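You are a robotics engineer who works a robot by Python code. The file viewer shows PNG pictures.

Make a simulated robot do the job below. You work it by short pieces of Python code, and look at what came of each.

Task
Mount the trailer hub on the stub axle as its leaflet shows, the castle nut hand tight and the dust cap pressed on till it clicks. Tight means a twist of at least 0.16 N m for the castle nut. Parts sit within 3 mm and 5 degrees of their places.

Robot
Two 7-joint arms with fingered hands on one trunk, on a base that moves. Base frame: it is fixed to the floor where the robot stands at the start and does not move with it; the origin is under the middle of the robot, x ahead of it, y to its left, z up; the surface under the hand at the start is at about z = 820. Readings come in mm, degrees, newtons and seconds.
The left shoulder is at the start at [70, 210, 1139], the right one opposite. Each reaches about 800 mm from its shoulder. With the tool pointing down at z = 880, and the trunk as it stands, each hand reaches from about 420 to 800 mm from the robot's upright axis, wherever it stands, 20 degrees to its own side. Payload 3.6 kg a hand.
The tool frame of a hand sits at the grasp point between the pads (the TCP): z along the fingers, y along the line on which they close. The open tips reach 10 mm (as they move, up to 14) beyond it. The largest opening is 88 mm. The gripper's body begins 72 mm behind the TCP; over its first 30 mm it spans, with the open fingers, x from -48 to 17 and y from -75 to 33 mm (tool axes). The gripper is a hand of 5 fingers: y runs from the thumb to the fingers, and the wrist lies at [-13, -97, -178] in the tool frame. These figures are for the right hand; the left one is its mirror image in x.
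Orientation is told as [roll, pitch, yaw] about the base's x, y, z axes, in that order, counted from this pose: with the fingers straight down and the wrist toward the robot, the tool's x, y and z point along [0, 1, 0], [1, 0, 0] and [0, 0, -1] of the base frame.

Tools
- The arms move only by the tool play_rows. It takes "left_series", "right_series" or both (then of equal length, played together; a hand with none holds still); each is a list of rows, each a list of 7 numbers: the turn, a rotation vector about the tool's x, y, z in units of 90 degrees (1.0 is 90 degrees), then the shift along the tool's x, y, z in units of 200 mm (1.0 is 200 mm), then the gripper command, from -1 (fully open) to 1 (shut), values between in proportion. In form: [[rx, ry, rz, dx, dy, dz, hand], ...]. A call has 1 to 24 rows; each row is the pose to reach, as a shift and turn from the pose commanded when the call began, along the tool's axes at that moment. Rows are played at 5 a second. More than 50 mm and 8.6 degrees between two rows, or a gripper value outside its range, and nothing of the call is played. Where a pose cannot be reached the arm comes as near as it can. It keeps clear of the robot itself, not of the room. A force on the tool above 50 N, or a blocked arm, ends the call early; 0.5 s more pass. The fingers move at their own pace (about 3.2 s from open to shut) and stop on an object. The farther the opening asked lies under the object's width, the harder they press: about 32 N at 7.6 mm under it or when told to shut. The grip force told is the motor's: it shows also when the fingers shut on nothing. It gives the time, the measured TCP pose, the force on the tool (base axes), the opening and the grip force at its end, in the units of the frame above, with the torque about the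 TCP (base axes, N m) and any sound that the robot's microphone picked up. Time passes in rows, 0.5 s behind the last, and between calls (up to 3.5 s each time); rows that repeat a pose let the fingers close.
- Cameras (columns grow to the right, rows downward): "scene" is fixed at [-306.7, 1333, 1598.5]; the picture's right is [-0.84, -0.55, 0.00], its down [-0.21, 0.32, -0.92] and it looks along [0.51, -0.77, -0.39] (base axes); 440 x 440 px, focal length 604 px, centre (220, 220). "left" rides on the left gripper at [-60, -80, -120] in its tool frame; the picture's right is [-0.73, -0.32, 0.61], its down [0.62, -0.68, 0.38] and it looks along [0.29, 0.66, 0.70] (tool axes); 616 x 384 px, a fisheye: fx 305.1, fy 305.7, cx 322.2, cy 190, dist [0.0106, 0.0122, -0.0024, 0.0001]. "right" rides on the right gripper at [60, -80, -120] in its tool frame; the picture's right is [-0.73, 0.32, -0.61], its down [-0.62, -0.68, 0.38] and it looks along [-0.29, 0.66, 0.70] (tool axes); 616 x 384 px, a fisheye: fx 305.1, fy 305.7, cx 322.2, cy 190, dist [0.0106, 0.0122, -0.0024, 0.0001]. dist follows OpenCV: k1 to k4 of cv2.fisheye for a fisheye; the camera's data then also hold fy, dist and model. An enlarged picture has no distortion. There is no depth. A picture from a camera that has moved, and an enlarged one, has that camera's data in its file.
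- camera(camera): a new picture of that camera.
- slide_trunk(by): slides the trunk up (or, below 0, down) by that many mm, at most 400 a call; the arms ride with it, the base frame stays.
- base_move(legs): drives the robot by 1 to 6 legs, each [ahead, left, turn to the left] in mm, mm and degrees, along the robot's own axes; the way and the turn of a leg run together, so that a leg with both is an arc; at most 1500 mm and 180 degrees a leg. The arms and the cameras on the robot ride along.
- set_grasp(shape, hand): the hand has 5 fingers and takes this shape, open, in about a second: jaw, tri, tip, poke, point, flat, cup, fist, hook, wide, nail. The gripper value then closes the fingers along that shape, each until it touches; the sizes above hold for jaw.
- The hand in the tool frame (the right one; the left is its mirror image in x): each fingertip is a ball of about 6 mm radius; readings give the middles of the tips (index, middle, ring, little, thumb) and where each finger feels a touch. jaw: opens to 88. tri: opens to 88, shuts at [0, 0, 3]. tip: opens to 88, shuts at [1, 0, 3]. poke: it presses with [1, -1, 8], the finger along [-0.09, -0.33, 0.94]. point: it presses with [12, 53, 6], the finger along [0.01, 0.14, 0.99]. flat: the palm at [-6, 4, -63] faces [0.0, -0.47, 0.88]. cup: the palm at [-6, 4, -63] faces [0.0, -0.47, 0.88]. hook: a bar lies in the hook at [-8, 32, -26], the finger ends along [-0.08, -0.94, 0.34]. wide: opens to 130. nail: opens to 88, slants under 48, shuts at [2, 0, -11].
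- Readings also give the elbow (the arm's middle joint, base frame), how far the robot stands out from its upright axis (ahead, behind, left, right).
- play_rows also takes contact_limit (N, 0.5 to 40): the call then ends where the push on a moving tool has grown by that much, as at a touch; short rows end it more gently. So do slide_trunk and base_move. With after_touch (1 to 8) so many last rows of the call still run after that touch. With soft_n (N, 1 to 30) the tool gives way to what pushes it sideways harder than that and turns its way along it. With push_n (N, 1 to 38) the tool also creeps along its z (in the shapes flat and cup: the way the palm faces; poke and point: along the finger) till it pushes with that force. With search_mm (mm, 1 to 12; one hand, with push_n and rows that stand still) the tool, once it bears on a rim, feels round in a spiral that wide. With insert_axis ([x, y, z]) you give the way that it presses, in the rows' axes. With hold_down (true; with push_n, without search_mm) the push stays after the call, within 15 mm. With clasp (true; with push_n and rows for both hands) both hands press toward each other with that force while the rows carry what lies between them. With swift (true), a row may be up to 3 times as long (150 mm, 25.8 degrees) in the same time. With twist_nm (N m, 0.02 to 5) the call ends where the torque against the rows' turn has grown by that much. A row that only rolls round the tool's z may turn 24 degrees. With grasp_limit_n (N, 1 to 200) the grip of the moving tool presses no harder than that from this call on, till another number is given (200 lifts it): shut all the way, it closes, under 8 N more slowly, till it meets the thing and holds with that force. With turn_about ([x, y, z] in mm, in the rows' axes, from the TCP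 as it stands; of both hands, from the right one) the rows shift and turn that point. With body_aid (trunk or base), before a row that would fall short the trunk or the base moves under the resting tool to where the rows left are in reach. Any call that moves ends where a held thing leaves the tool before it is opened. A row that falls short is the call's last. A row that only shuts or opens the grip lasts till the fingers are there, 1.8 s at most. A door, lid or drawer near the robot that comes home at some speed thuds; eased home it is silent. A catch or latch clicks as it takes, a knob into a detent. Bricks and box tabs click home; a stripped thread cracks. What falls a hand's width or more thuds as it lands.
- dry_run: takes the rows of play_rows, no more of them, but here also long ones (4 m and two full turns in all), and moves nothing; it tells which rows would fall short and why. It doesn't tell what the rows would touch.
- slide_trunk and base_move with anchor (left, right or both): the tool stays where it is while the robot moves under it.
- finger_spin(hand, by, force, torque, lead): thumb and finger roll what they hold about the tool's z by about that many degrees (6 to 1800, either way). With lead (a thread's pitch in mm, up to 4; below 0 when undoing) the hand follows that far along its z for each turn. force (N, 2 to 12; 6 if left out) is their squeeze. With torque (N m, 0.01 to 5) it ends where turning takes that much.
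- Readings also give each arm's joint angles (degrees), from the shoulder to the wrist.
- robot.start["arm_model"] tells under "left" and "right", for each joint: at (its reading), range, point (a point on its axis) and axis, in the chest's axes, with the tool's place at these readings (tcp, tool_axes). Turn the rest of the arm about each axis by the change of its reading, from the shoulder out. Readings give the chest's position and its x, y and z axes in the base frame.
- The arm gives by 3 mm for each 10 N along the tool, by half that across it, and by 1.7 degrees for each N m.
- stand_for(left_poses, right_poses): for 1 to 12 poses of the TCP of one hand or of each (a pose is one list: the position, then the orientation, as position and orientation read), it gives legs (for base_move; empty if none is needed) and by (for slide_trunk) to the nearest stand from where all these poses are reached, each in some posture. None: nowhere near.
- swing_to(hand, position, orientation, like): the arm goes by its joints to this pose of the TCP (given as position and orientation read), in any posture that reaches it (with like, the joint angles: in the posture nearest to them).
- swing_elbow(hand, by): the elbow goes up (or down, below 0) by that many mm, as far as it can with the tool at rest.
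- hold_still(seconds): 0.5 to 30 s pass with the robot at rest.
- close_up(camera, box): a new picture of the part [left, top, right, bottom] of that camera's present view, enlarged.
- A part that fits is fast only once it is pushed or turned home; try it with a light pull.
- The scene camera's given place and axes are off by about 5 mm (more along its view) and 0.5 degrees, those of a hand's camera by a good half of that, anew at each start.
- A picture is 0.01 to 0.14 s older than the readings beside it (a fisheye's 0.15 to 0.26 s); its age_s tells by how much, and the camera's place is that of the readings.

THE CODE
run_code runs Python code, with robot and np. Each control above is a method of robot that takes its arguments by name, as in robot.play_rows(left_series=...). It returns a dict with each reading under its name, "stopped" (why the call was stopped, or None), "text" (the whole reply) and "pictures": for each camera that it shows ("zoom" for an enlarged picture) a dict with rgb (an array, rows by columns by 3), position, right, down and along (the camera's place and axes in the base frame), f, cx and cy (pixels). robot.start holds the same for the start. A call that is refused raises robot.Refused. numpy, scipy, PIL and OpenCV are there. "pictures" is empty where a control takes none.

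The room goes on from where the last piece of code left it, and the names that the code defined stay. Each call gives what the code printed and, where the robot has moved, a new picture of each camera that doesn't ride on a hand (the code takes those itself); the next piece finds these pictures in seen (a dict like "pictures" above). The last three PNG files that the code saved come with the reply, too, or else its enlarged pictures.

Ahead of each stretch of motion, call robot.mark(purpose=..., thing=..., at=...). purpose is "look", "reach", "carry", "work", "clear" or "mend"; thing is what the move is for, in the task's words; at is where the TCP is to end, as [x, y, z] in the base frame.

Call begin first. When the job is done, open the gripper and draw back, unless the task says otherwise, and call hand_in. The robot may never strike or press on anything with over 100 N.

Request:
begin()

```text
The code runs in /workdir/runs/start0.
clock: 0.0
left_position: [477.6, 83.6, 1192.3]
left_orientation: [0.0, 0.0, 0.1]
left_wrist_force: [-0.5, 0.2, -0.5]
left_wrist_torque: [0.0, 0.03, 0.0]
left_opening: 87.9
left_gripper_force: 0.1
left_shape: jaw
left_fingertips: [[-4.7, 49.5, 1.6], [9.2, 50.5, 2.5], [21.9, 49.9, 0.4], [35.7, 48.1, -16.3], [-0.3, -50.5, 1.6]]
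left_joint angles: [137.6, 34.4, -103.0, 107.1, 96.3, -80.9, 71.4]
left_elbow: [256.4, 361.2, 1333.5]
right_position: [486.1, -296.1, 1149.0]
right_orientation: [-0.1, 0.0, -0.1]
right_wrist_force: [0.8, 0.3, 0.0]
right_wrist_torque: [0.01, -0.01, -0.02]
right_opening: 87.7
right_gripper_force: 0.0
right_shape: jaw
right_fingertips: [[4.8, 48.7, 1.9], [-8.9, 51.1, 3.1], [-22.7, 50.9, 0.8], [-36.0, 48.3, -16.3], [0.2, -50.1, 1.0]]
right_joint angles: [-13.9, 122.7, 32.5, 112.4, -78.8, 61.7, -138.0]
right_elbow: [137.5, -459.8, 1305.1]
trunk travel left (down, up): [-675.0, 265.0]
robot x, y, heading: [-1.6, 2.2, 0.0]
stands out: [550.0, 267.0, 425.0, 539.0]
chest position: [3.6, -1.4, 1139.5]
chest axes: [[1.0, 0.0, -0.0023], [0.0, 1.0, 0.0007], [0.0023, -0.0007, 1.0]]
at 0 s; pictures: scene
```

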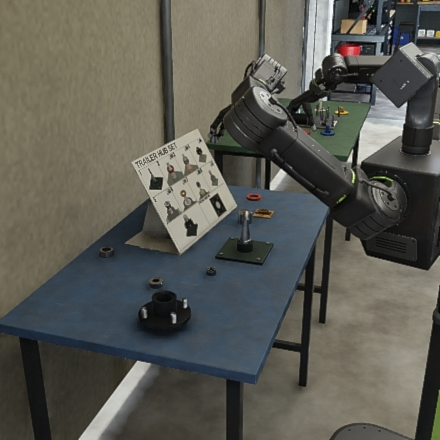

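```python
from PIL import Image
def save(p,name,scale=1):
    im=Image.fromarray(p['rgb'].astype(np.uint8))
    if scale!=1: im=im.resize((int(im.width*scale),int(im.height*scale)),Image.LANCZOS)
    im.save(name)
print(robot.start.keys())
r=robot.close_up(camera='scene',box=[120,120,250,260]); print(r['text']); z1=r['pictures']['zoom']; save(z1,'a.png'); print({k:v for k,v in z1.items() if k!='rgb'}, z1['rgb'].shape)
L0=robot.camera(camera='left')['pictures']['left']; save(L0,'l.png',2)
R0=robot.camera(camera='right')['pictures']['right']; save(R0,'r.png',2)
print({k:v for k,v in L0.items() if k!='rgb'})
print({k:v for k,v in R0.items() if k!='rgb'})
print(robot.start['arm_model'])
```

```text
dict_keys(['stopped', 'text', 'clock', 'left_position', 'left_orientation', 'left_wrist_force', 'left_wrist_torque', 'left_opening', 'left_gripper_force', 'left_shape', 'left_fingertips', 'left_joint angles', 'left_elbow', 'right_position', 'right_orientation', 'right_wrist_force', 'right_wrist_torque', 'right_opening', 'right_gripper_force', 'right_shape', 'right_fingertips', 'right_joint angles', 'right_elbow', 'trunk travel left (down, up)', 'robot x, y, heading', 'stands out', 'chest position', 'chest axes', 'pictures', 'arm_model'])
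3.14 times; it has an f, cx and cy of its own
{'position': array([-306.7, 1333. , 1598.5]), 'right': array([-0.8357, -0.5492,  0.    ]), 'down': array([-0.2117,  0.3221, -0.9227]), 'along': array([ 0.5068, -0.7711, -0.3854]), 'f': 1899.7, 'cx': 330.0, 'cy': 314.3, 'age_s': 0.094} (440, 440, 3)
{'position': array([ 399.2,   23.7, 1312.7]), 'right': array([-0.3192, -0.7273, -0.6076]), 'down': array([-0.6838,  0.6206, -0.3838]), 'along': array([ 0.6562,  0.2929, -0.6954]), 'f': 305.1, 'cx': 322.2, 'cy': 190.0, 'fy': 305.7, 'dist': array([ 0.0106,  0.0122, -0.0024,  0.0001]), 'model': 'fisheye', 'age_s': 0.196}
{'position': array([ 406.5, -235.7, 1268.8]), 'right': array([ 0.3213, -0.7263,  0.6077]), 'down': array([-0.681 , -0.6231, -0.3846]), 'along': array([ 0.658 , -0.2903, -0.6948]), 'f': 305.1, 'cx': 322.2, 'cy': 190.0, 'fy': 305.7, 'dist': array([ 0.0106,  0.0122, -0.0024,  0.0001]), 'model': 'fisheye', 'age_s': 0.239}
{'left': {'at': [137.61, 34.35, -102.97, 107.06, 96.32, -80.88, 71.36], 'range': [[-66.0, 170.0], [-23.0, 147.0], [-147.0, 147.0], [2.0, 144.0], [-164.0, 164.0], [-81.0, 81.0], [-172.0, 172.0]], 'point': [[67.4, 143.1, 0.2], [67.4, 211.1, 0.2], [118.5, 263.0, 56.4], [253.3, 360.9, 194.9], [305.9, 282.6, 220.3], [375.2, 97.5, 233.4], [408.4, 97.6, 189.6]], 'axis': [[0.0, -1.0, 0.0007], [-0.7401, 0.0005, 0.6725], [-0.5552, -0.5647, -0.6106], [0.636, 0.1849, -0.7492], [-0.3495, 0.9346, -0.0661], [-0.7538, -0.3224, -0.5726], [-0.6048, -0.0003, 0.7964]], 'slides': [False, False, False, False, False, False, False], 'tcp': [472.7, 84.9, 55.9], 'tool_axes': [[-0.0026, 1.0, -0.0016], [1.0, 0.0026, 0.0037], [0.0037, -0.0016, -1.0]]}, 'right': {'at': [-13.94, 122.73, 32.47, 112.43, -78.77, 61.75, -137.95], 'range': [[-66.0, 170.0], [-23.0, 147.0], [-147.0, 147.0],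 [2.0, 144.0], [-164.0, 164.0], [-81.0, 81.0], [-172.0, 172.0]], 'point': [[67.4, -141.6, 0.4], [67.4, -209.5, 0.4], [79.3, -286.9, 48.8], [134.0, -459.0, 168.6], [223.0, -423.5, 187.1], [383.0, -306.8, 190.8], [416.3, -306.9, 147.0]], 'axis': [[0.0, -1.0, 0.0007], [-0.9711, 0.0002, 0.2387], [0.1291, -0.8409, 0.5256], [-0.3519, 0.4567, 0.8171], [0.8077, 0.5893, 0.0185], [-0.5325, 0.7427, -0.4061], [0.6053, -0.0013, -0.796]], 'slides': [False, False, False, False, False, False, False], 'tcp': [480.6, -294.5, 13.3], 'tool_axes': [[0.0009, 1.0, -0.001], [1.0, -0.0009, 0.0043], [0.0043, -0.001, -1.0]]}}
at 0 s; pictures: a.png, l.png, r.png
```

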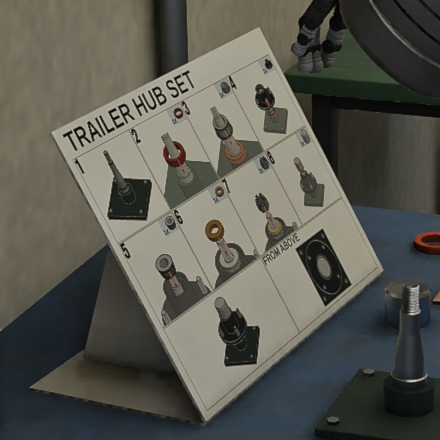

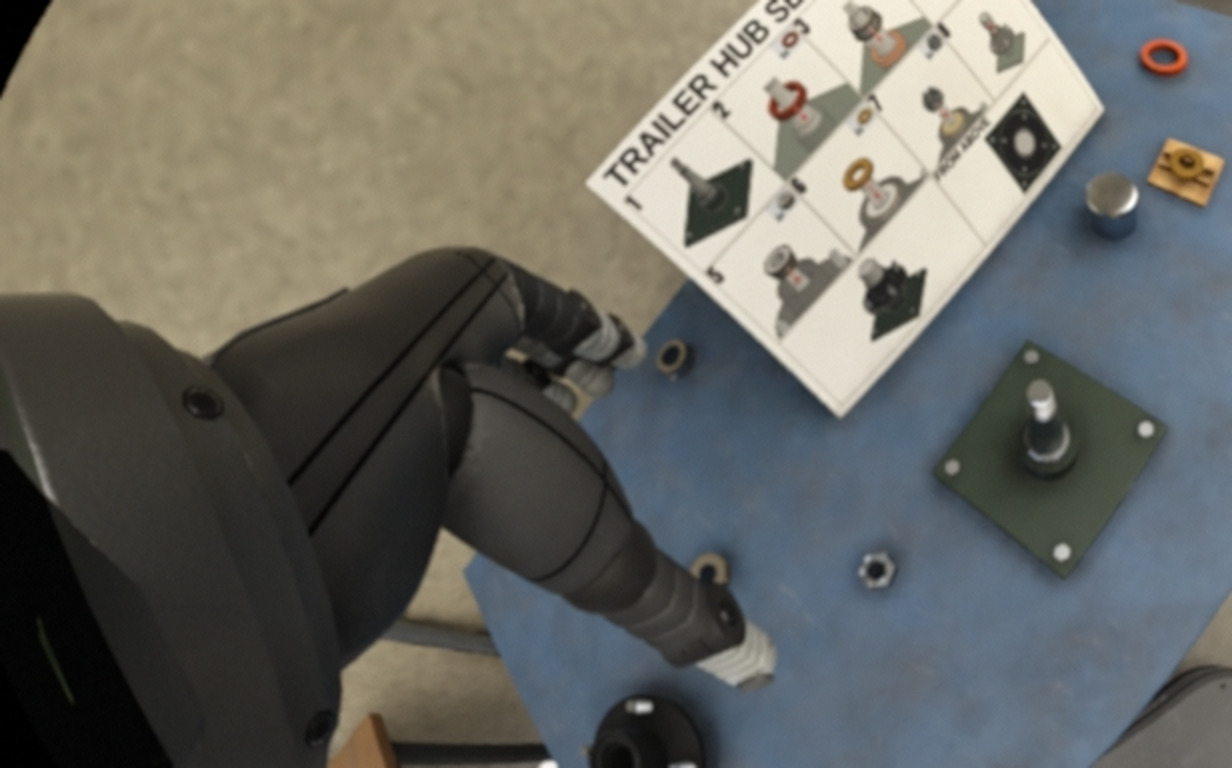

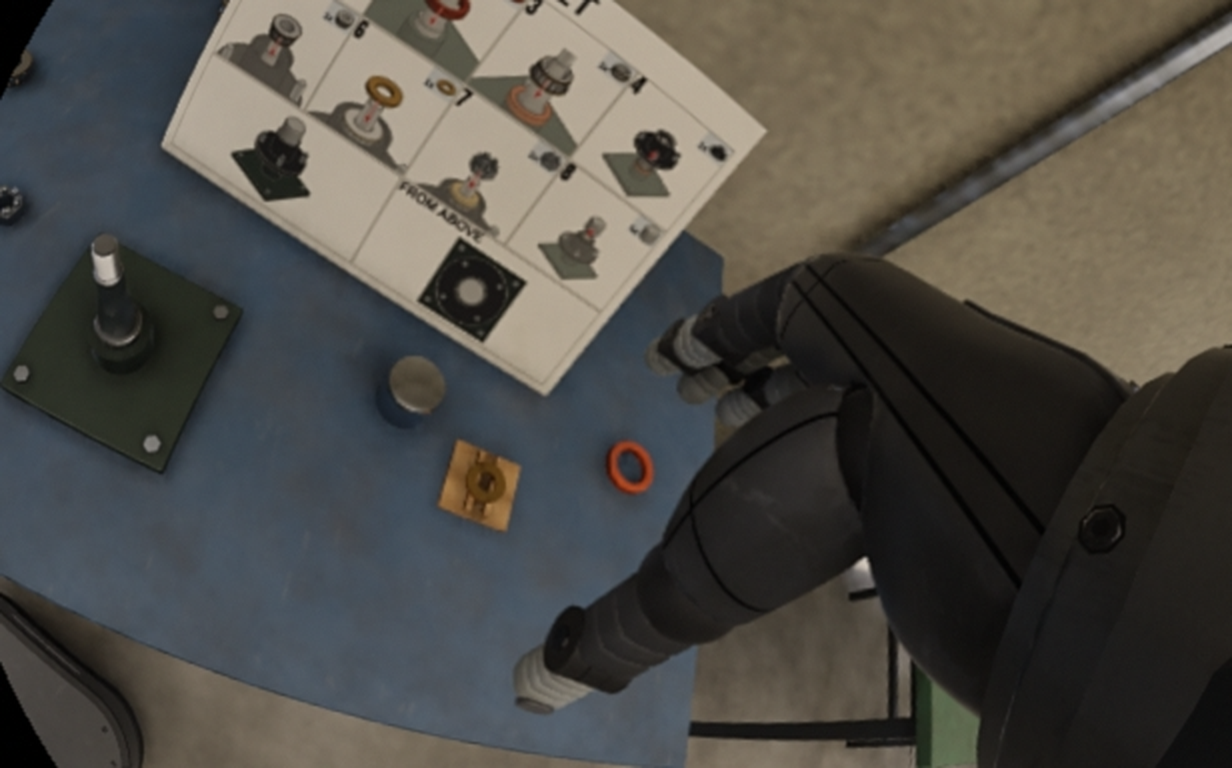

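```python
def zoom(cam,box,name=None,scale=1):
    r=robot.close_up(camera=cam,box=[int(b) for b in box]); p=r['pictures']['zoom']
    if name: save(p,name,scale)
    return p
a=zoom('right',[90,0,290,130],'a.png',2); print({k:v for k,v in a.items() if k!='rgb'},a['rgb'].shape)
b=zoom('right',[200,10,390,160],'b.png',2)
c=zoom('left',[310,0,500,130],'c.png',2)
```

```text
{'position': array([ 406.5, -235.7, 1268.8]), 'right': array([ 0.3213, -0.7263,  0.6077]), 'down': array([-0.681 , -0.6231, -0.3846]), 'along': array([ 0.658 , -0.2903, -0.6948]), 'f': 609.8, 'cx': 681.2, 'cy': 646.7, 'age_s': 0.239} (616, 616, 3)
at 0 s; pictures: a.png, b.png, c.png
```

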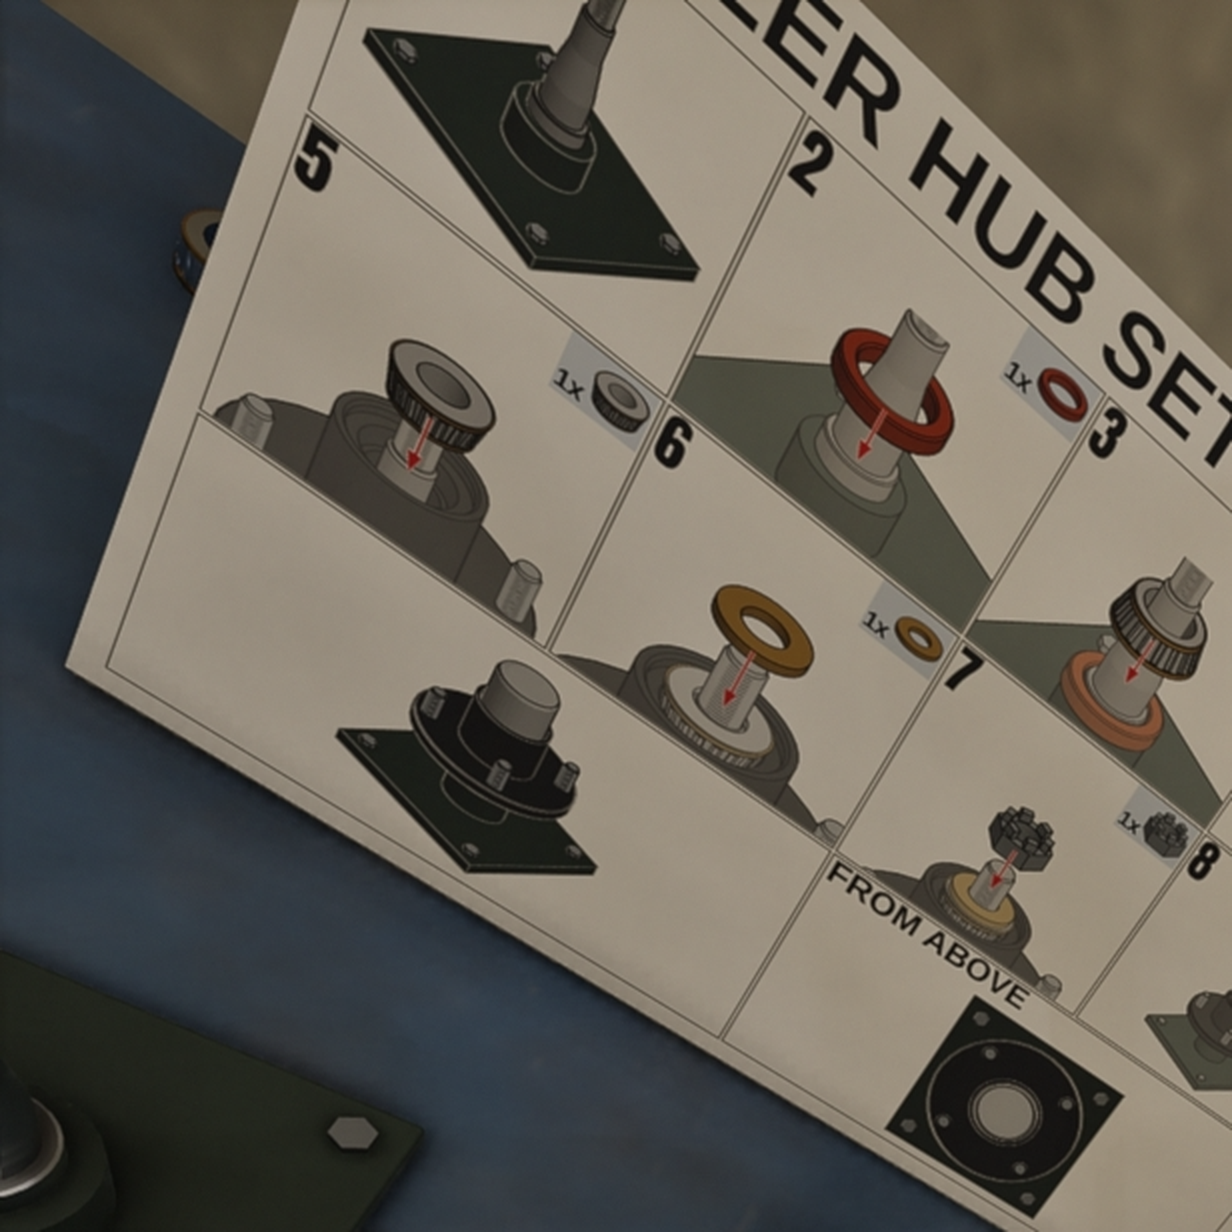

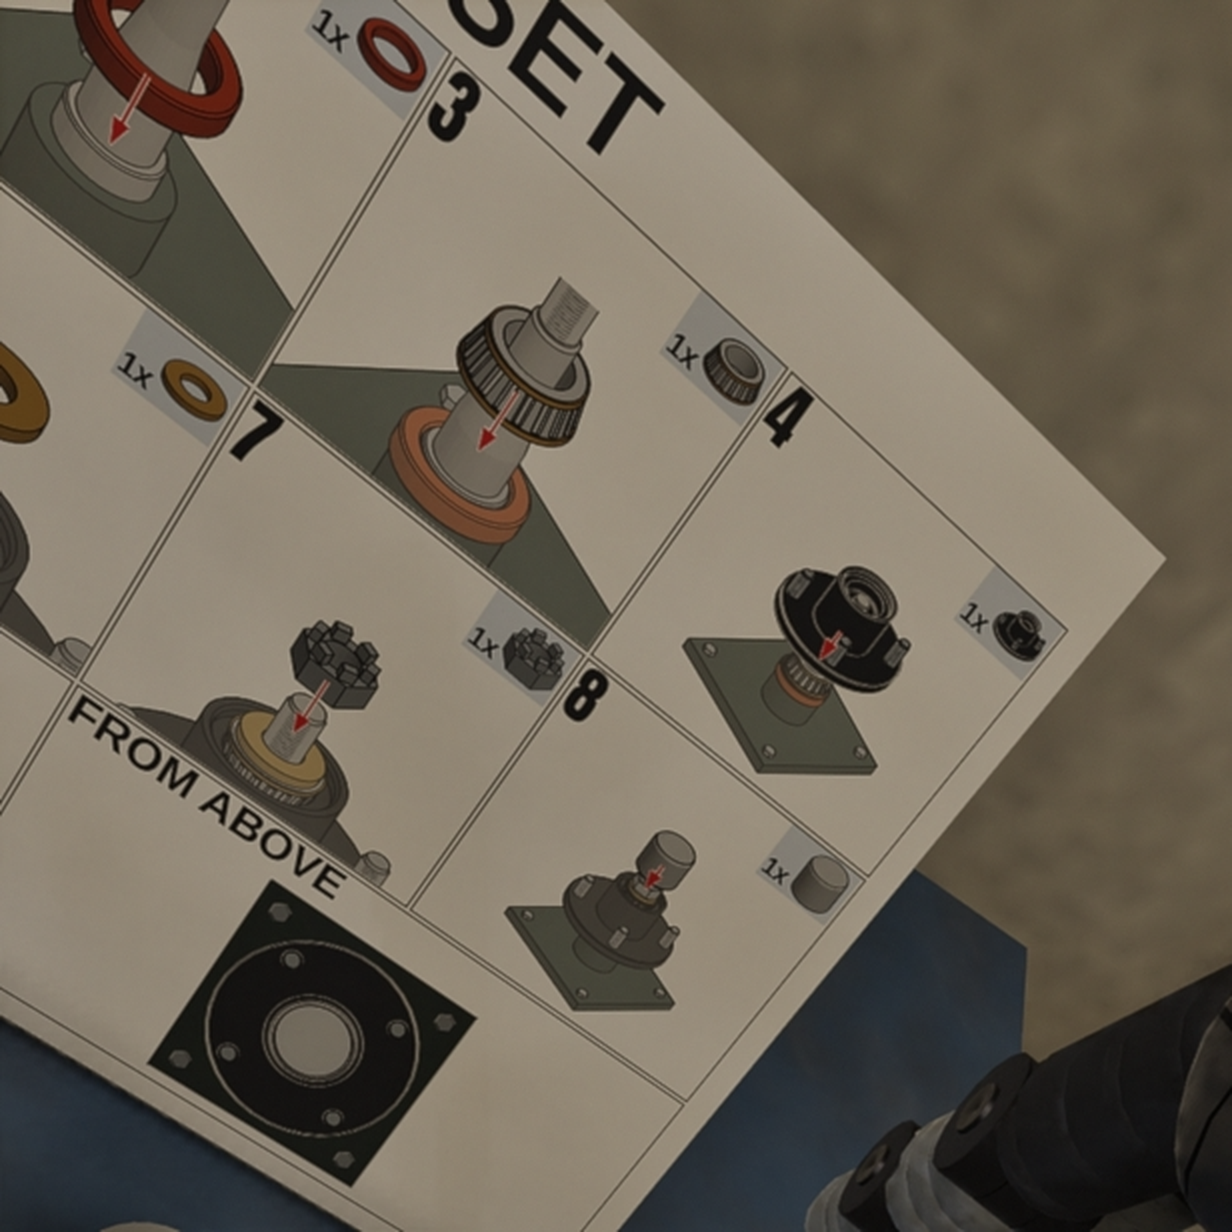

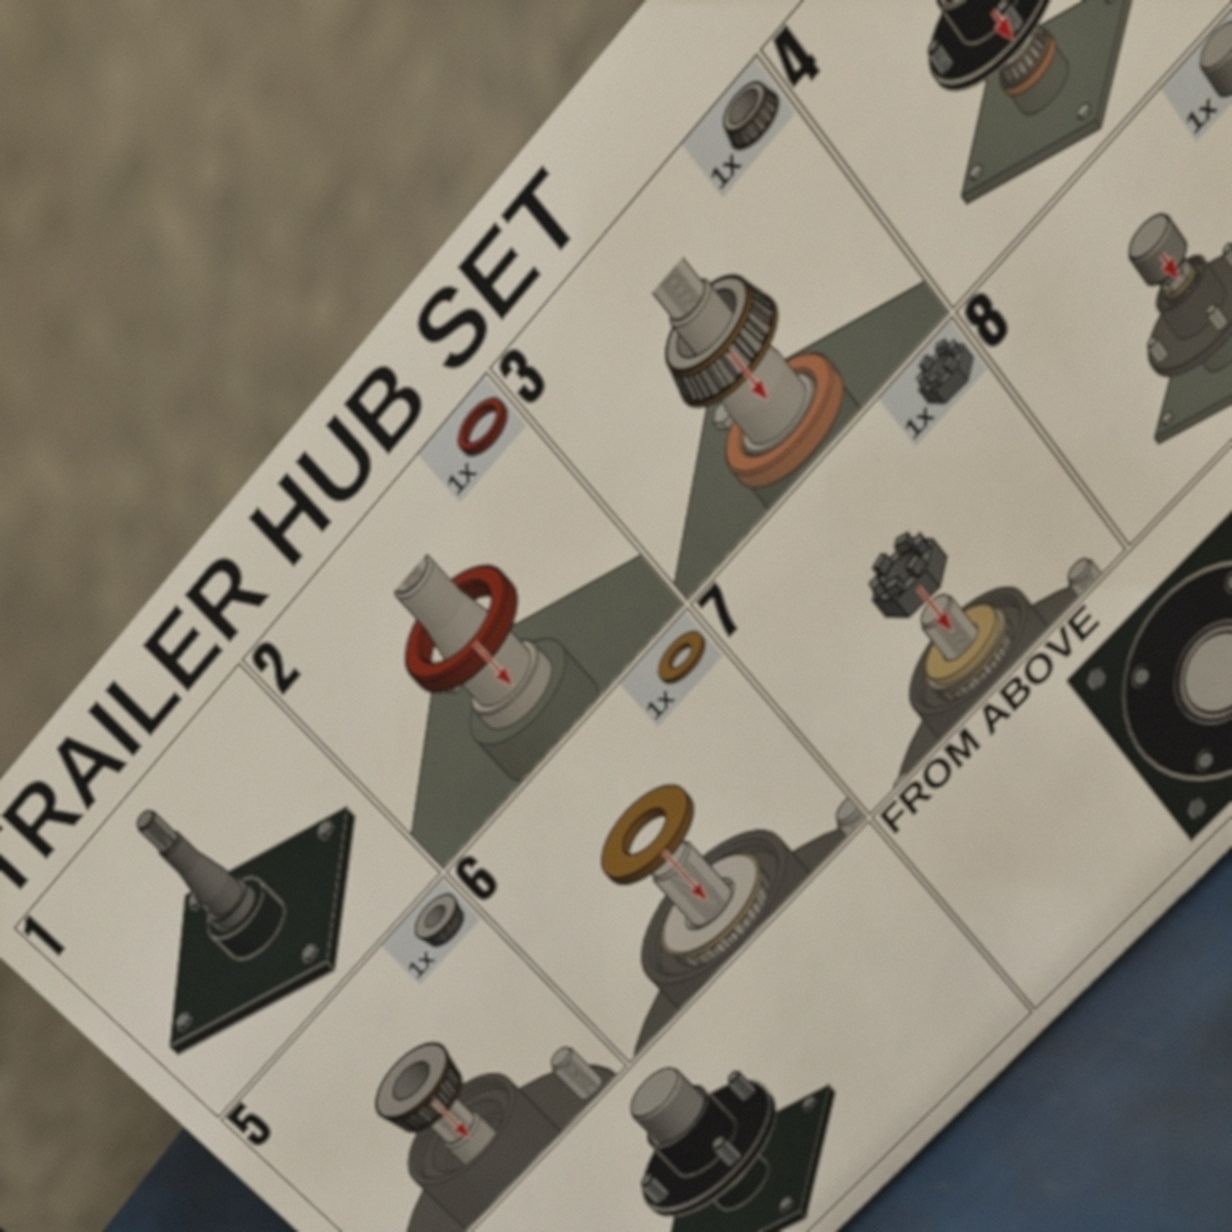

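```python
import cv2
from scipy.spatial.transform import Rotation as Rot
def ray(p,u,v):
    if p.get('model')=='fisheye':
        K=np.array([[p['f'],0,p['cx']],[0,p['fy'],p['cy']],[0,0,1.]])
        xy=cv2.fisheye.undistortPoints(np.array([[[u,v]]],float),K,np.array(p['dist'],float))[0,0]
    else: xy=((u-p['cx'])/p['f'],(v-p['cy'])/p['f'])
    d=xy[0]*np.array(p['right'])+xy[1]*np.array(p['down'])+np.array(p['along'])
    return np.array(p['position'],float),d/np.linalg.norm(d)
def onz(p,u,v,z):
    o,d=ray(p,u,v); return o+d*(z-o[2])/d[2]
def proj(p,X):
    X=np.atleast_2d(X)-np.array(p['position']); c=np.stack([X@np.array(p['right']),X@np.array(p['down']),X@np.array(p['along'])],1)
    if p.get('model')=='fisheye':
        r=np.hypot(c[:,0],c[:,1]); th=np.arctan2(r,c[:,2]); k=p['dist']
        td=th*(1+k[0]*th**2+k[1]*th**4+k[2]*th**6+k[3]*th**8)
        return np.stack([p['cx']+p['f']*td*c[:,0]/r,p['cy']+p['fy']*td*c[:,1]/r],1)
    return np.stack([p['cx']+p['f']*c[:,0]/c[:,2],p['cy']+p['f']*c[:,1]/c[:,2]],1)
def tri(*rays):
    A=np.zeros((3,3));b=np.zeros(3)
    for o,d in rays:
        M=np.eye(3)-np.outer(d,d);A+=M;b+=M@o
    X=np.linalg.solve(A,b)
    return X,[float(np.linalg.norm(np.cross(X-o,d))) for o,d in rays]
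def zat(cam,pfull,X,half):
    u,v=proj(pfull,X)[0]
    W,H=(440,440) if cam=='scene' else (616,384)
    l=int(np.clip(round(u-half),0,W-2*half)); t=int(np.clip(round(v-half),0,H-2*half))
    return zoom(cam,[l,t,l+2*half,t+2*half])
def sheet(ps,name,cols=3,size=440):
    rows=(len(ps)+cols-1)//cols
    im=Image.new('RGB',(cols*size,rows*size))
    for i,p in enumerate(ps):
        a=p['rgb'] if isinstance(p,dict) else p
        im.paste(Image.fromarray(a.astype(np.uint8)).resize((size,size),Image.LANCZOS),((i%cols)*size,(i//cols)*size))
    im.save(name)
S0=robot.start['pictures']['scene']
guess={'b1':onz(S0,107,252,826),'b2':onz(S0,156,283,826),'hub':onz(S0,164,310,850),'nut':onz(S0,211,271,826),'axle':onz(S0,245,240,855),'cap':onz(R0,206,196,835),'washer':onz(S0,263,213,826),'seal':onz(S0,254,197,823)}
for k,v in guess.items(): print(k,v.round(1))
SZ={k:zat('scene',S0,v,36 if k in('hub','axle') else 18) for k,v in guess.items()}
sheet(list(SZ.values()),'a.png')
print([ (k,p['f']) for k,p in SZ.items()])
```

```text
b1 [852.9 174.3 826. ]
b2 [612.8 243.2 826. ]
hub [484.6 370.5 850. ]
nut [529.4 106.1 826. ]
axle [524.9 -66.9 855. ]
cap [ 643.  -241.6  835. ]
washer [ 620.6 -344.9  826. ]
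seal [ 729.1 -469.7  823. ]
[('b1', 7387.7), ('b2', 7387.7), ('hub', 3693.8), ('nut', 7387.7), ('axle', 3693.8), ('cap', 7387.7), ('washer', 7387.7), ('seal', 7387.7)]
at 0 s; pictures: a.png
```

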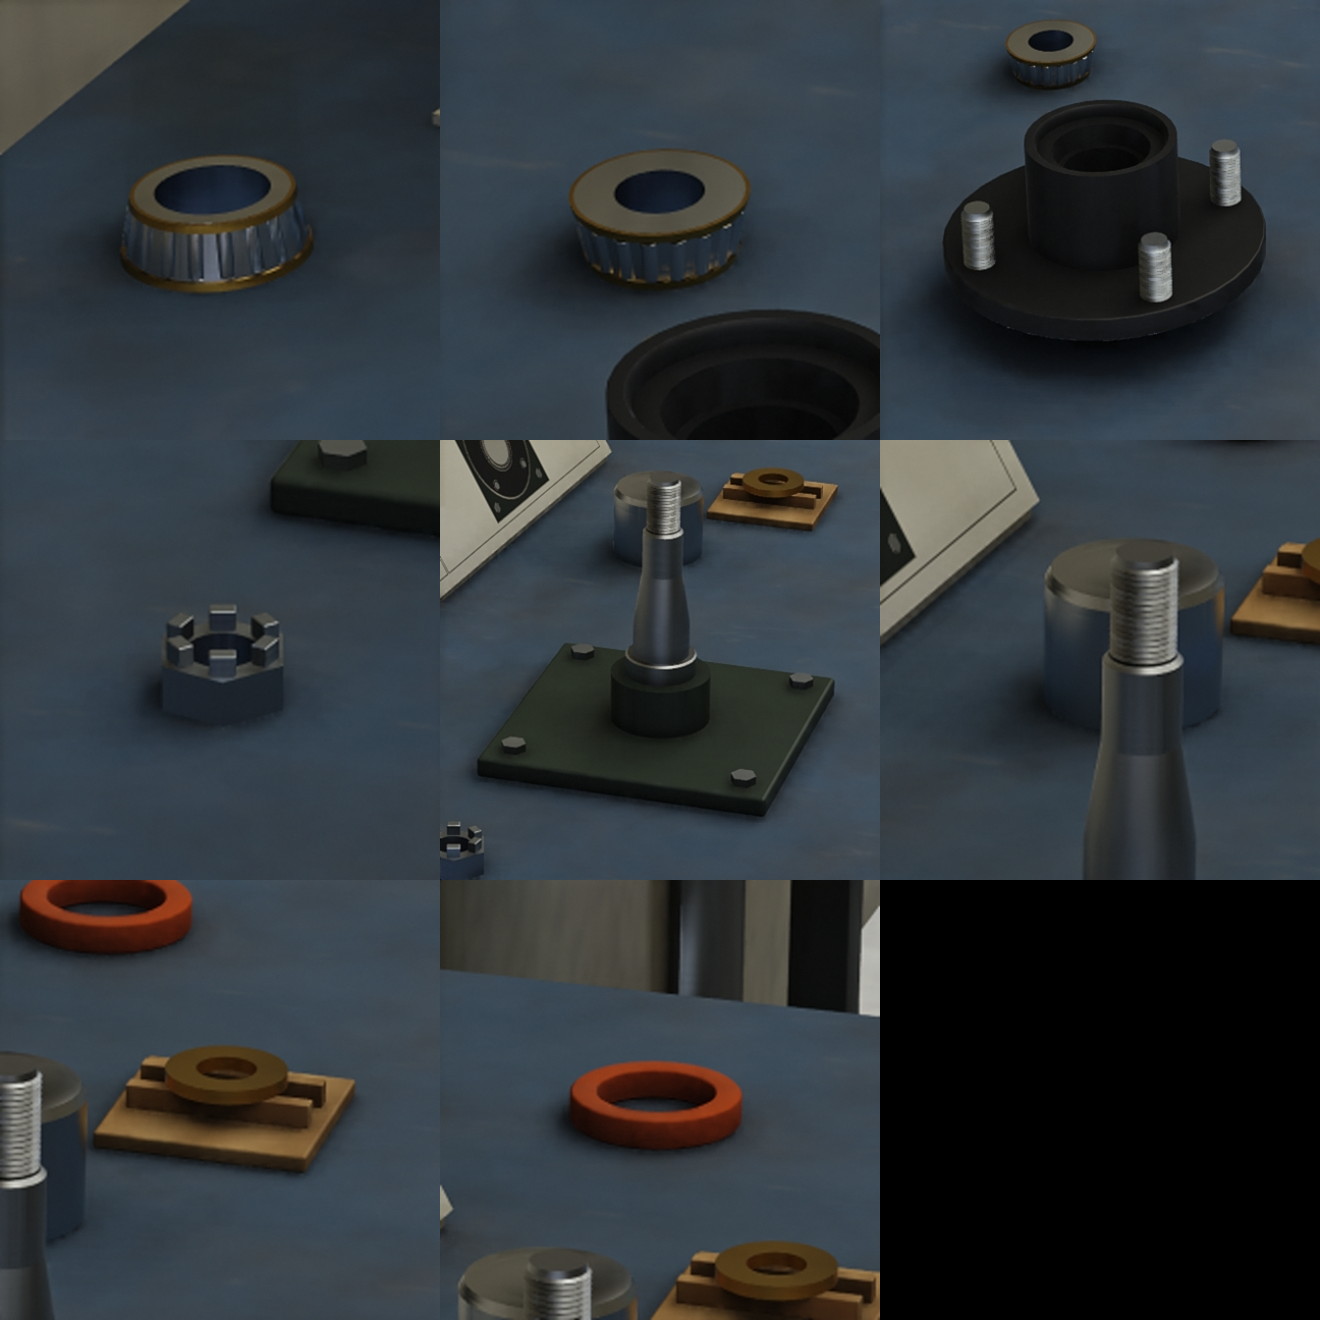

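```python
LZ={k:zat('left',L0,v,70 if k in('axle',) else (50 if k=='hub' else 30)) for k,v in guess.items()}
sheet(list(LZ.values()),'a.png',size=440)
RZ={k:zat('right',R0,v,70 if k in('axle',) else 30) for k,v in guess.items() if k in('nut','axle','cap','washer','seal','b2')}
sheet(list(RZ.values()),'b.png',size=440)
print([(k,p['f'],p['rgb'].shape) for k,p in LZ.items()]);print(list(RZ))
```

```text
[('b1', 2297.9, (616, 616, 3)), ('b2', 2297.9, (616, 616, 3)), ('hub', 1463.6, (616, 616, 3)), ('nut', 2297.9, (616, 616, 3)), ('axle', 744.1, (616, 616, 3)), ('cap', 1427.3, (616, 616, 3)), ('washer', 1085.6, (616, 616, 3)), ('seal', 893.0, (616, 616, 3))]
['b2', 'nut', 'axle', 'cap', 'washer', 'seal']
at 0 s; pictures: a.png, b.png
```

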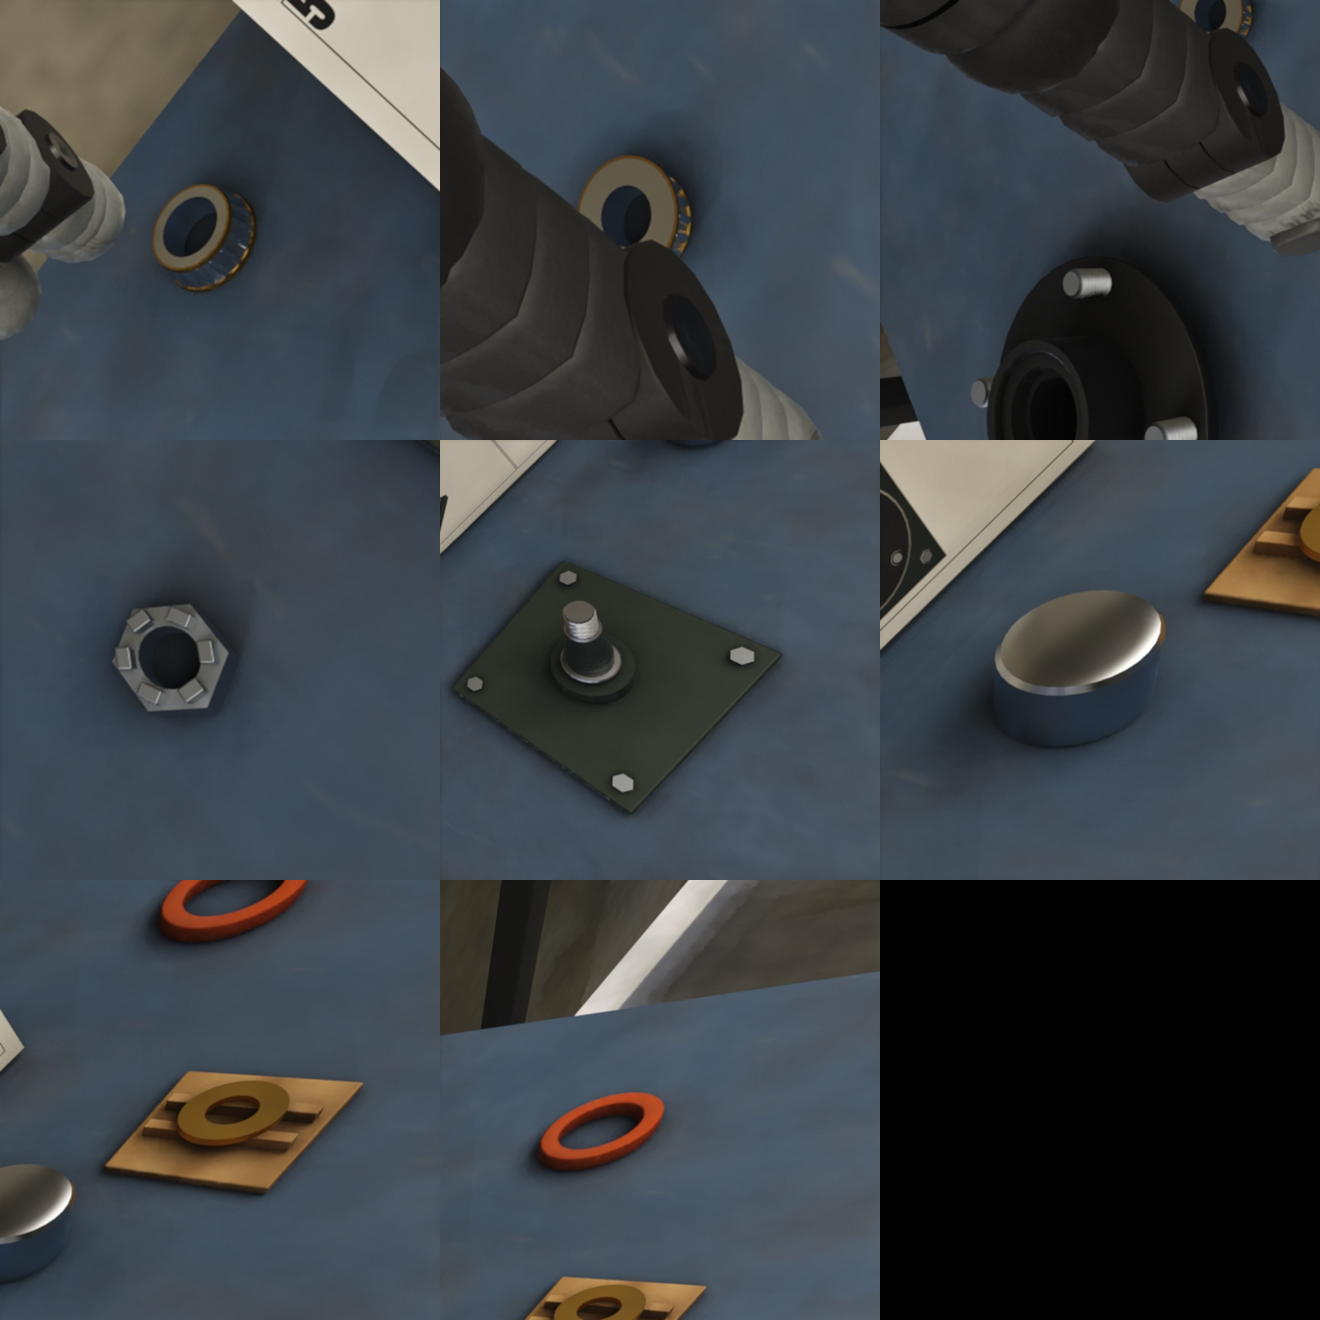

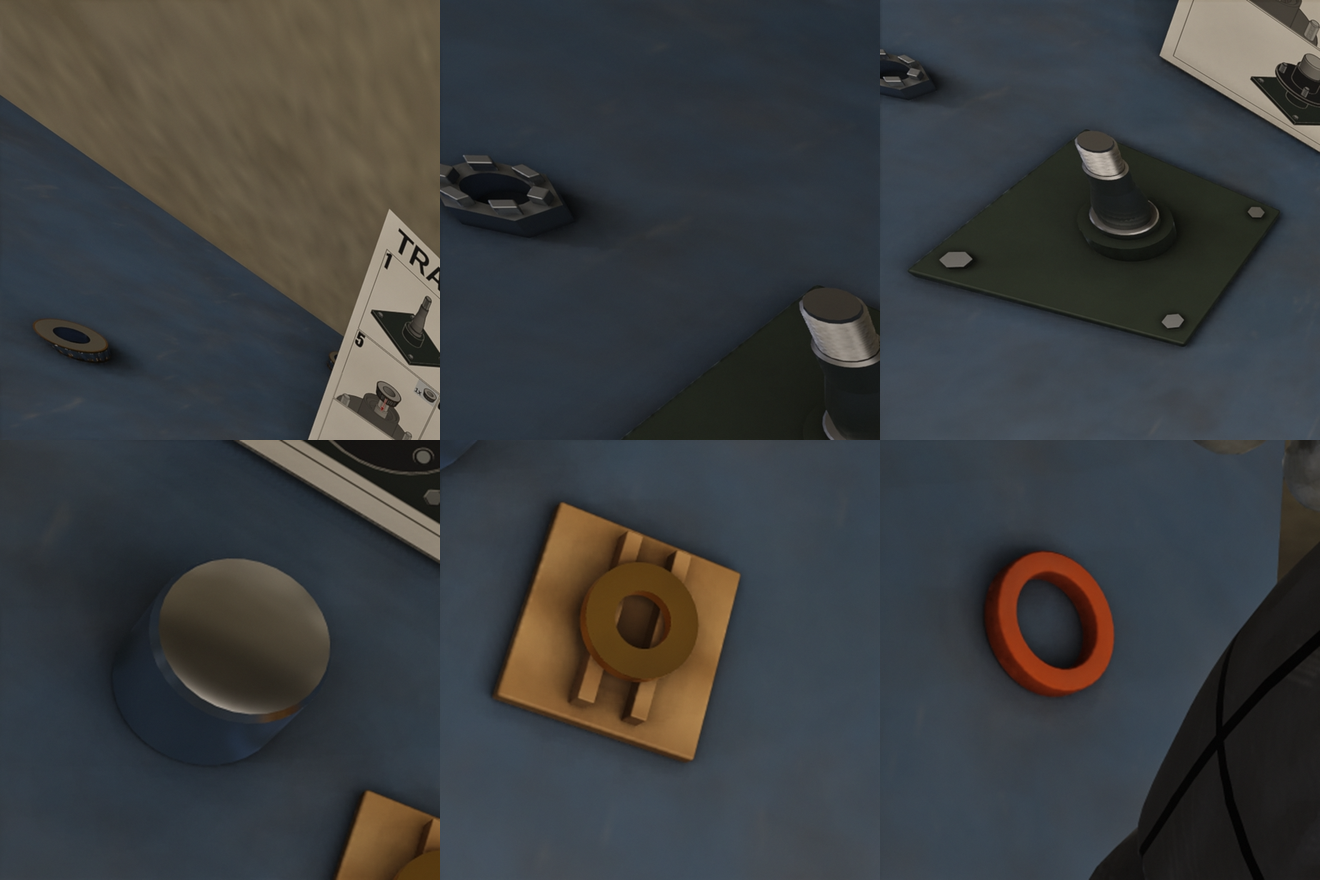

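```python
from scipy.optimize import least_squares
def meta(p): return {k:v for k,v in p.items() if k!='rgb'}
OBS=[]  # (cam, viewid, pic meta, name, u, v)
def addsheet(cam,vid,D,pts,size=440,cols=3):
    keys=list(D)
    for name,(x,y) in pts:
        i=int(y//size)*cols+int(x//size); p=D[keys[i]]; s=p['rgb'].shape[0]/size
        OBS.append((cam,vid,meta(p),name,(x%size)*s,(y%size)*s))
addsheet('scene','s',SZ,[('bpm',(582,650)),('bmm',(801,679.5)),('bpp',(513,743)),('bmp',(743,775)),('top',(1144,553)),('washer',(226,1068)),('seal',(656,1091)),('b1',(212.5,189)),('b2',(660,191)),('nut',(223,652)),('hub',(1100.5,138)),('stA',(1225,146)),('stB',(1155,239)) ][:-1])
addsheet('left','l0',LZ,[('bpm',(568,577)),('bmm',(742,655)),('bpp',(475,683)),('bmp',(623,782)),('top',(579,613)),('washer',(233,1110)),('seal',(601,1127)),('b1',(190,226)),('b2',(626,216)),('nut',(169,655)),('cap',(1081,638))])
addsheet('right','r0',RZ,[('bpm',(1256,212)),('bmm',(1173,321)),('bmp',(956,259)),('top',(833,304)),('washer',(643,620)),('seal',(1056,620)),('b2',(71,335)),('nut',(494,187)),('cap',(245,636))])
def corr(p,e):
    # e: 6-vector: shift (cam axes), rotvec (cam axes, rad)
    q=dict(p); M=np.stack([p['right'],p['down'],p['along']],1)
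    U,_,Vt=np.linalg.svd(M); M=U@Vt
    q['position']=np.array(p['position'])+M@e[:3]; M2=M@Rot.from_rotvec(e[3:]).as_matrix()
    q['right'],q['down'],q['along']=M2.T; return q
CAMS=['scene','left','right']
def BA(extra=None,verbose=True):
    global E,PT,EV
    from collections import Counter
    cnt=Counter(o[3] for o in OBS); names=[n for n in cnt if len({o[1] for o in OBS if o[3]==n})>=2]
    obs=[o for o in OBS if o[3] in names]; views=sorted({o[1] for o in obs if o[0]!='scene'})
    X0=[tri(*[ray(o[2],o[4],o[5]) for o in obs if o[3]==n])[0] for n in names]
    nv=len(views)
    def un(x):
        return {c:x[6*i:6*i+6] for i,c in enumerate(CAMS)},{v:x[18+6*i:24+6*i] for i,v in enumerate(views)},{n:x[18+6*nv+3*i:21+6*nv+3*i] for i,n in enumerate(names)}
    def res(x,raw=False):
        e,ev,P=un(x); r=[]
        for c,vid,p,n,u,v in obs:
            q=corr(p,e[c]+(ev[vid] if c!='scene' else 0)); o,d=ray(q,u,v); w=P[n]-o; dist=np.linalg.norm(w)
            r+=list(np.cross(w,d)/(1 if raw else (0.15+dist*(0.0002 if c=='scene' else 0.0005))))
        if raw: return np.array(r).reshape(-1,3)
        for c in CAMS:
            s=np.array([4,4,7]+[np.radians(.4)]*3)*(1 if c=='scene' else .55); r+=list(e[c]/s)
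        for v in views: r+=list(ev[v]/np.array([.3]*3+[np.radians(.06)]*3))
        if extra: r+=list(extra(P,e))
        return np.array(r)
    x0=np.r_[np.zeros(18+6*nv),np.ravel(X0)]
    s=least_squares(res,x0,x_scale='jac'); E,EV,PT=un(s.x)
    cov=np.linalg.inv(s.jac.T@s.jac); sd=un(np.sqrt(np.diag(cov)))
    if verbose:
        for c in CAMS: print(c,E[c][:3].round(1),np.degrees(E[c][3:]).round(2),'+-',sd[0][c][:3].round(1),np.degrees(sd[0][c][3:]).round(2))
        for n in names: print(n,PT[n].round(1),sd[2][n].round(1))
        rr=np.linalg.norm(res(s.x,True),axis=1); print('worst',[(obs[i][1],obs[i][3],round(rr[i],2)) for i in np.argsort(-rr)[:6]],'cost',s.cost)
BA()
```

```text
scene [-0.8  0.5  4.1] [-0.13 -0.2  -0.08] +- [3.2 3.5 6.6] [0.14 0.12 0.19]
left [-1.6  1.5 -2.6] [0.02 0.   0.05] +- [1.7 1.7 2.5] [0.15 0.15 0.13]
right [1.1 0.8 4.4] [ 0.01 -0.   -0.03] +- [1.8 1.8 2.6] [0.16 0.17 0.14]
bpm [592.2 -89.1 830.5] [2.8 2.  3.6]
bmm [ 484.  -119.6  830.3] [2.5 2.  3.5]
bpp [562.1  18.9 830.7] [2.6 2.1 3.4]
bmp [453.8 -11.4 831. ] [2.4 2.  3.3]
top [522.6 -49.9 950.7] [2.4 1.8 3. ]
washer [ 622.6 -334.3  833.4] [3.2 2.7 4.2]
seal [ 728.2 -447.9  826.9] [4.  3.7 4.7]
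b1 [852.5 185.7 833.6] [3.4 2.5 3.6]
b2 [612.7 252.2 832.5] [2.7 2.4 3.3]
nut [529.7 116.4 828.3] [2.5 2.2 3.3]
cap [ 640.8 -243.4  856.5] [3.1 2.3 3.9]
worst [('s', 'top', np.float64(0.5)), ('l0', 'seal', np.float64(0.44)), ('s', 'nut', np.float64(0.43)), ('r0', 'b2', np.float64(0.32)), ('r0', 'nut', np.float64(0.32)), ('l0', 'bpm', np.float64(0.31))] cost 6.358448816078088
at 0 s; pictures: none, as the robot has not moved
```

```python
from PIL import ImageDraw
def C(p,cam,vid=None):
    e=E[cam]+(EV[vid] if vid in EV else 0)
    return corr(p,e)
def elev(p,cxy,z0,z1,w,ppm=8,gain=1.8,grid=5):
    # rectify on vertical plane through cxy facing the camera
    d=np.r_[cxy,0]-np.r_[p['position'][:2],0]; d/=np.linalg.norm(d); rt=np.array([d[1],-d[0],0])
    s=np.arange(-w,w,1/ppm); z=np.arange(z1,z0,-1/ppm); S,Z=np.meshgrid(s,z)
    X=np.r_[cxy,0]+S[...,None]*rt+Z[...,None]*np.array([0,0,1.])
    uv=proj(p,X.reshape(-1,3)).reshape(*S.shape,2).astype(np.float32)-0.5
    im=cv2.remap(p['rgb'].astype(np.uint8),uv[...,0],uv[...,1],cv2.INTER_CUBIC)
    im=Image.fromarray((255*np.clip(im/255.,0,1)**(1/gain)).astype(np.uint8)); dr=ImageDraw.Draw(im)
    for zz in range(int(np.ceil(z0/grid)*grid),int(z1),grid):
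        y=(z1-zz)*ppm; dr.text((0,y-5),str(zz),fill='yellow')
        for ss in range(-int(w//grid*grid),int(w)+1,grid):
            x=(ss+w)*ppm; dr.line([x-2,y,x+2,y],fill='lime' if ss else 'red'); dr.line([x,y-2,x,y+2],fill='lime' if ss else 'red')
    return im
def hcat(ims,name):
    im=Image.new('RGB',(sum(i.width for i in ims),max(i.height for i in ims))); x=0
    for i in ims: im.paste(i,(x,0)); x+=i.width
    if name: im.save(name)
    return im
def vcat(ims,name):
    im=Image.new('RGB',(max(i.width for i in ims),sum(i.height for i in ims))); y=0
    for i in ims: im.paste(i,(0,y)); y+=i.height
    if name: im.save(name)
    return im
AX=np.array([522.8,-50.1])
Sc=C(S0,'scene')
pa=C(zat('scene',Sc,np.r_[AX,925],16),'scene'); pb=C(zat('scene',Sc,np.r_[AX,855],16),'scene')
vcat([elev(pa,AX,890,960,35),elev(pb,AX,815,890,35)],'a.png')
ims=[elev(C(SZ[k],'scene'),PT[k][:2],805,845,28,ppm=11) for k in ['b1','b2','nut','washer','seal']]
vcat([hcat(ims[:2],None),hcat(ims[2:4],None),hcat([ims[4],elev(C(SZ['cap'],'scene'),PT['cap'][:2],805,870,28,ppm=11)],None)],'b.png')
ph=C(zat('scene',Sc,guess['hub'],30),'scene')
for z in (880,890,900): print(onz(C(SZ['hub'],'scene'),1100.5-880,138,z))
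lh=zoom('left',[240,284,370,384],'c.png',2)
```

```text
[490.63320518 369.43067917 880.        ]
[479.54102037 382.84514631 890.        ]
[468.44883557 396.25961346 900.        ]
at 0 s; pictures: a.png, b.png, c.png
```

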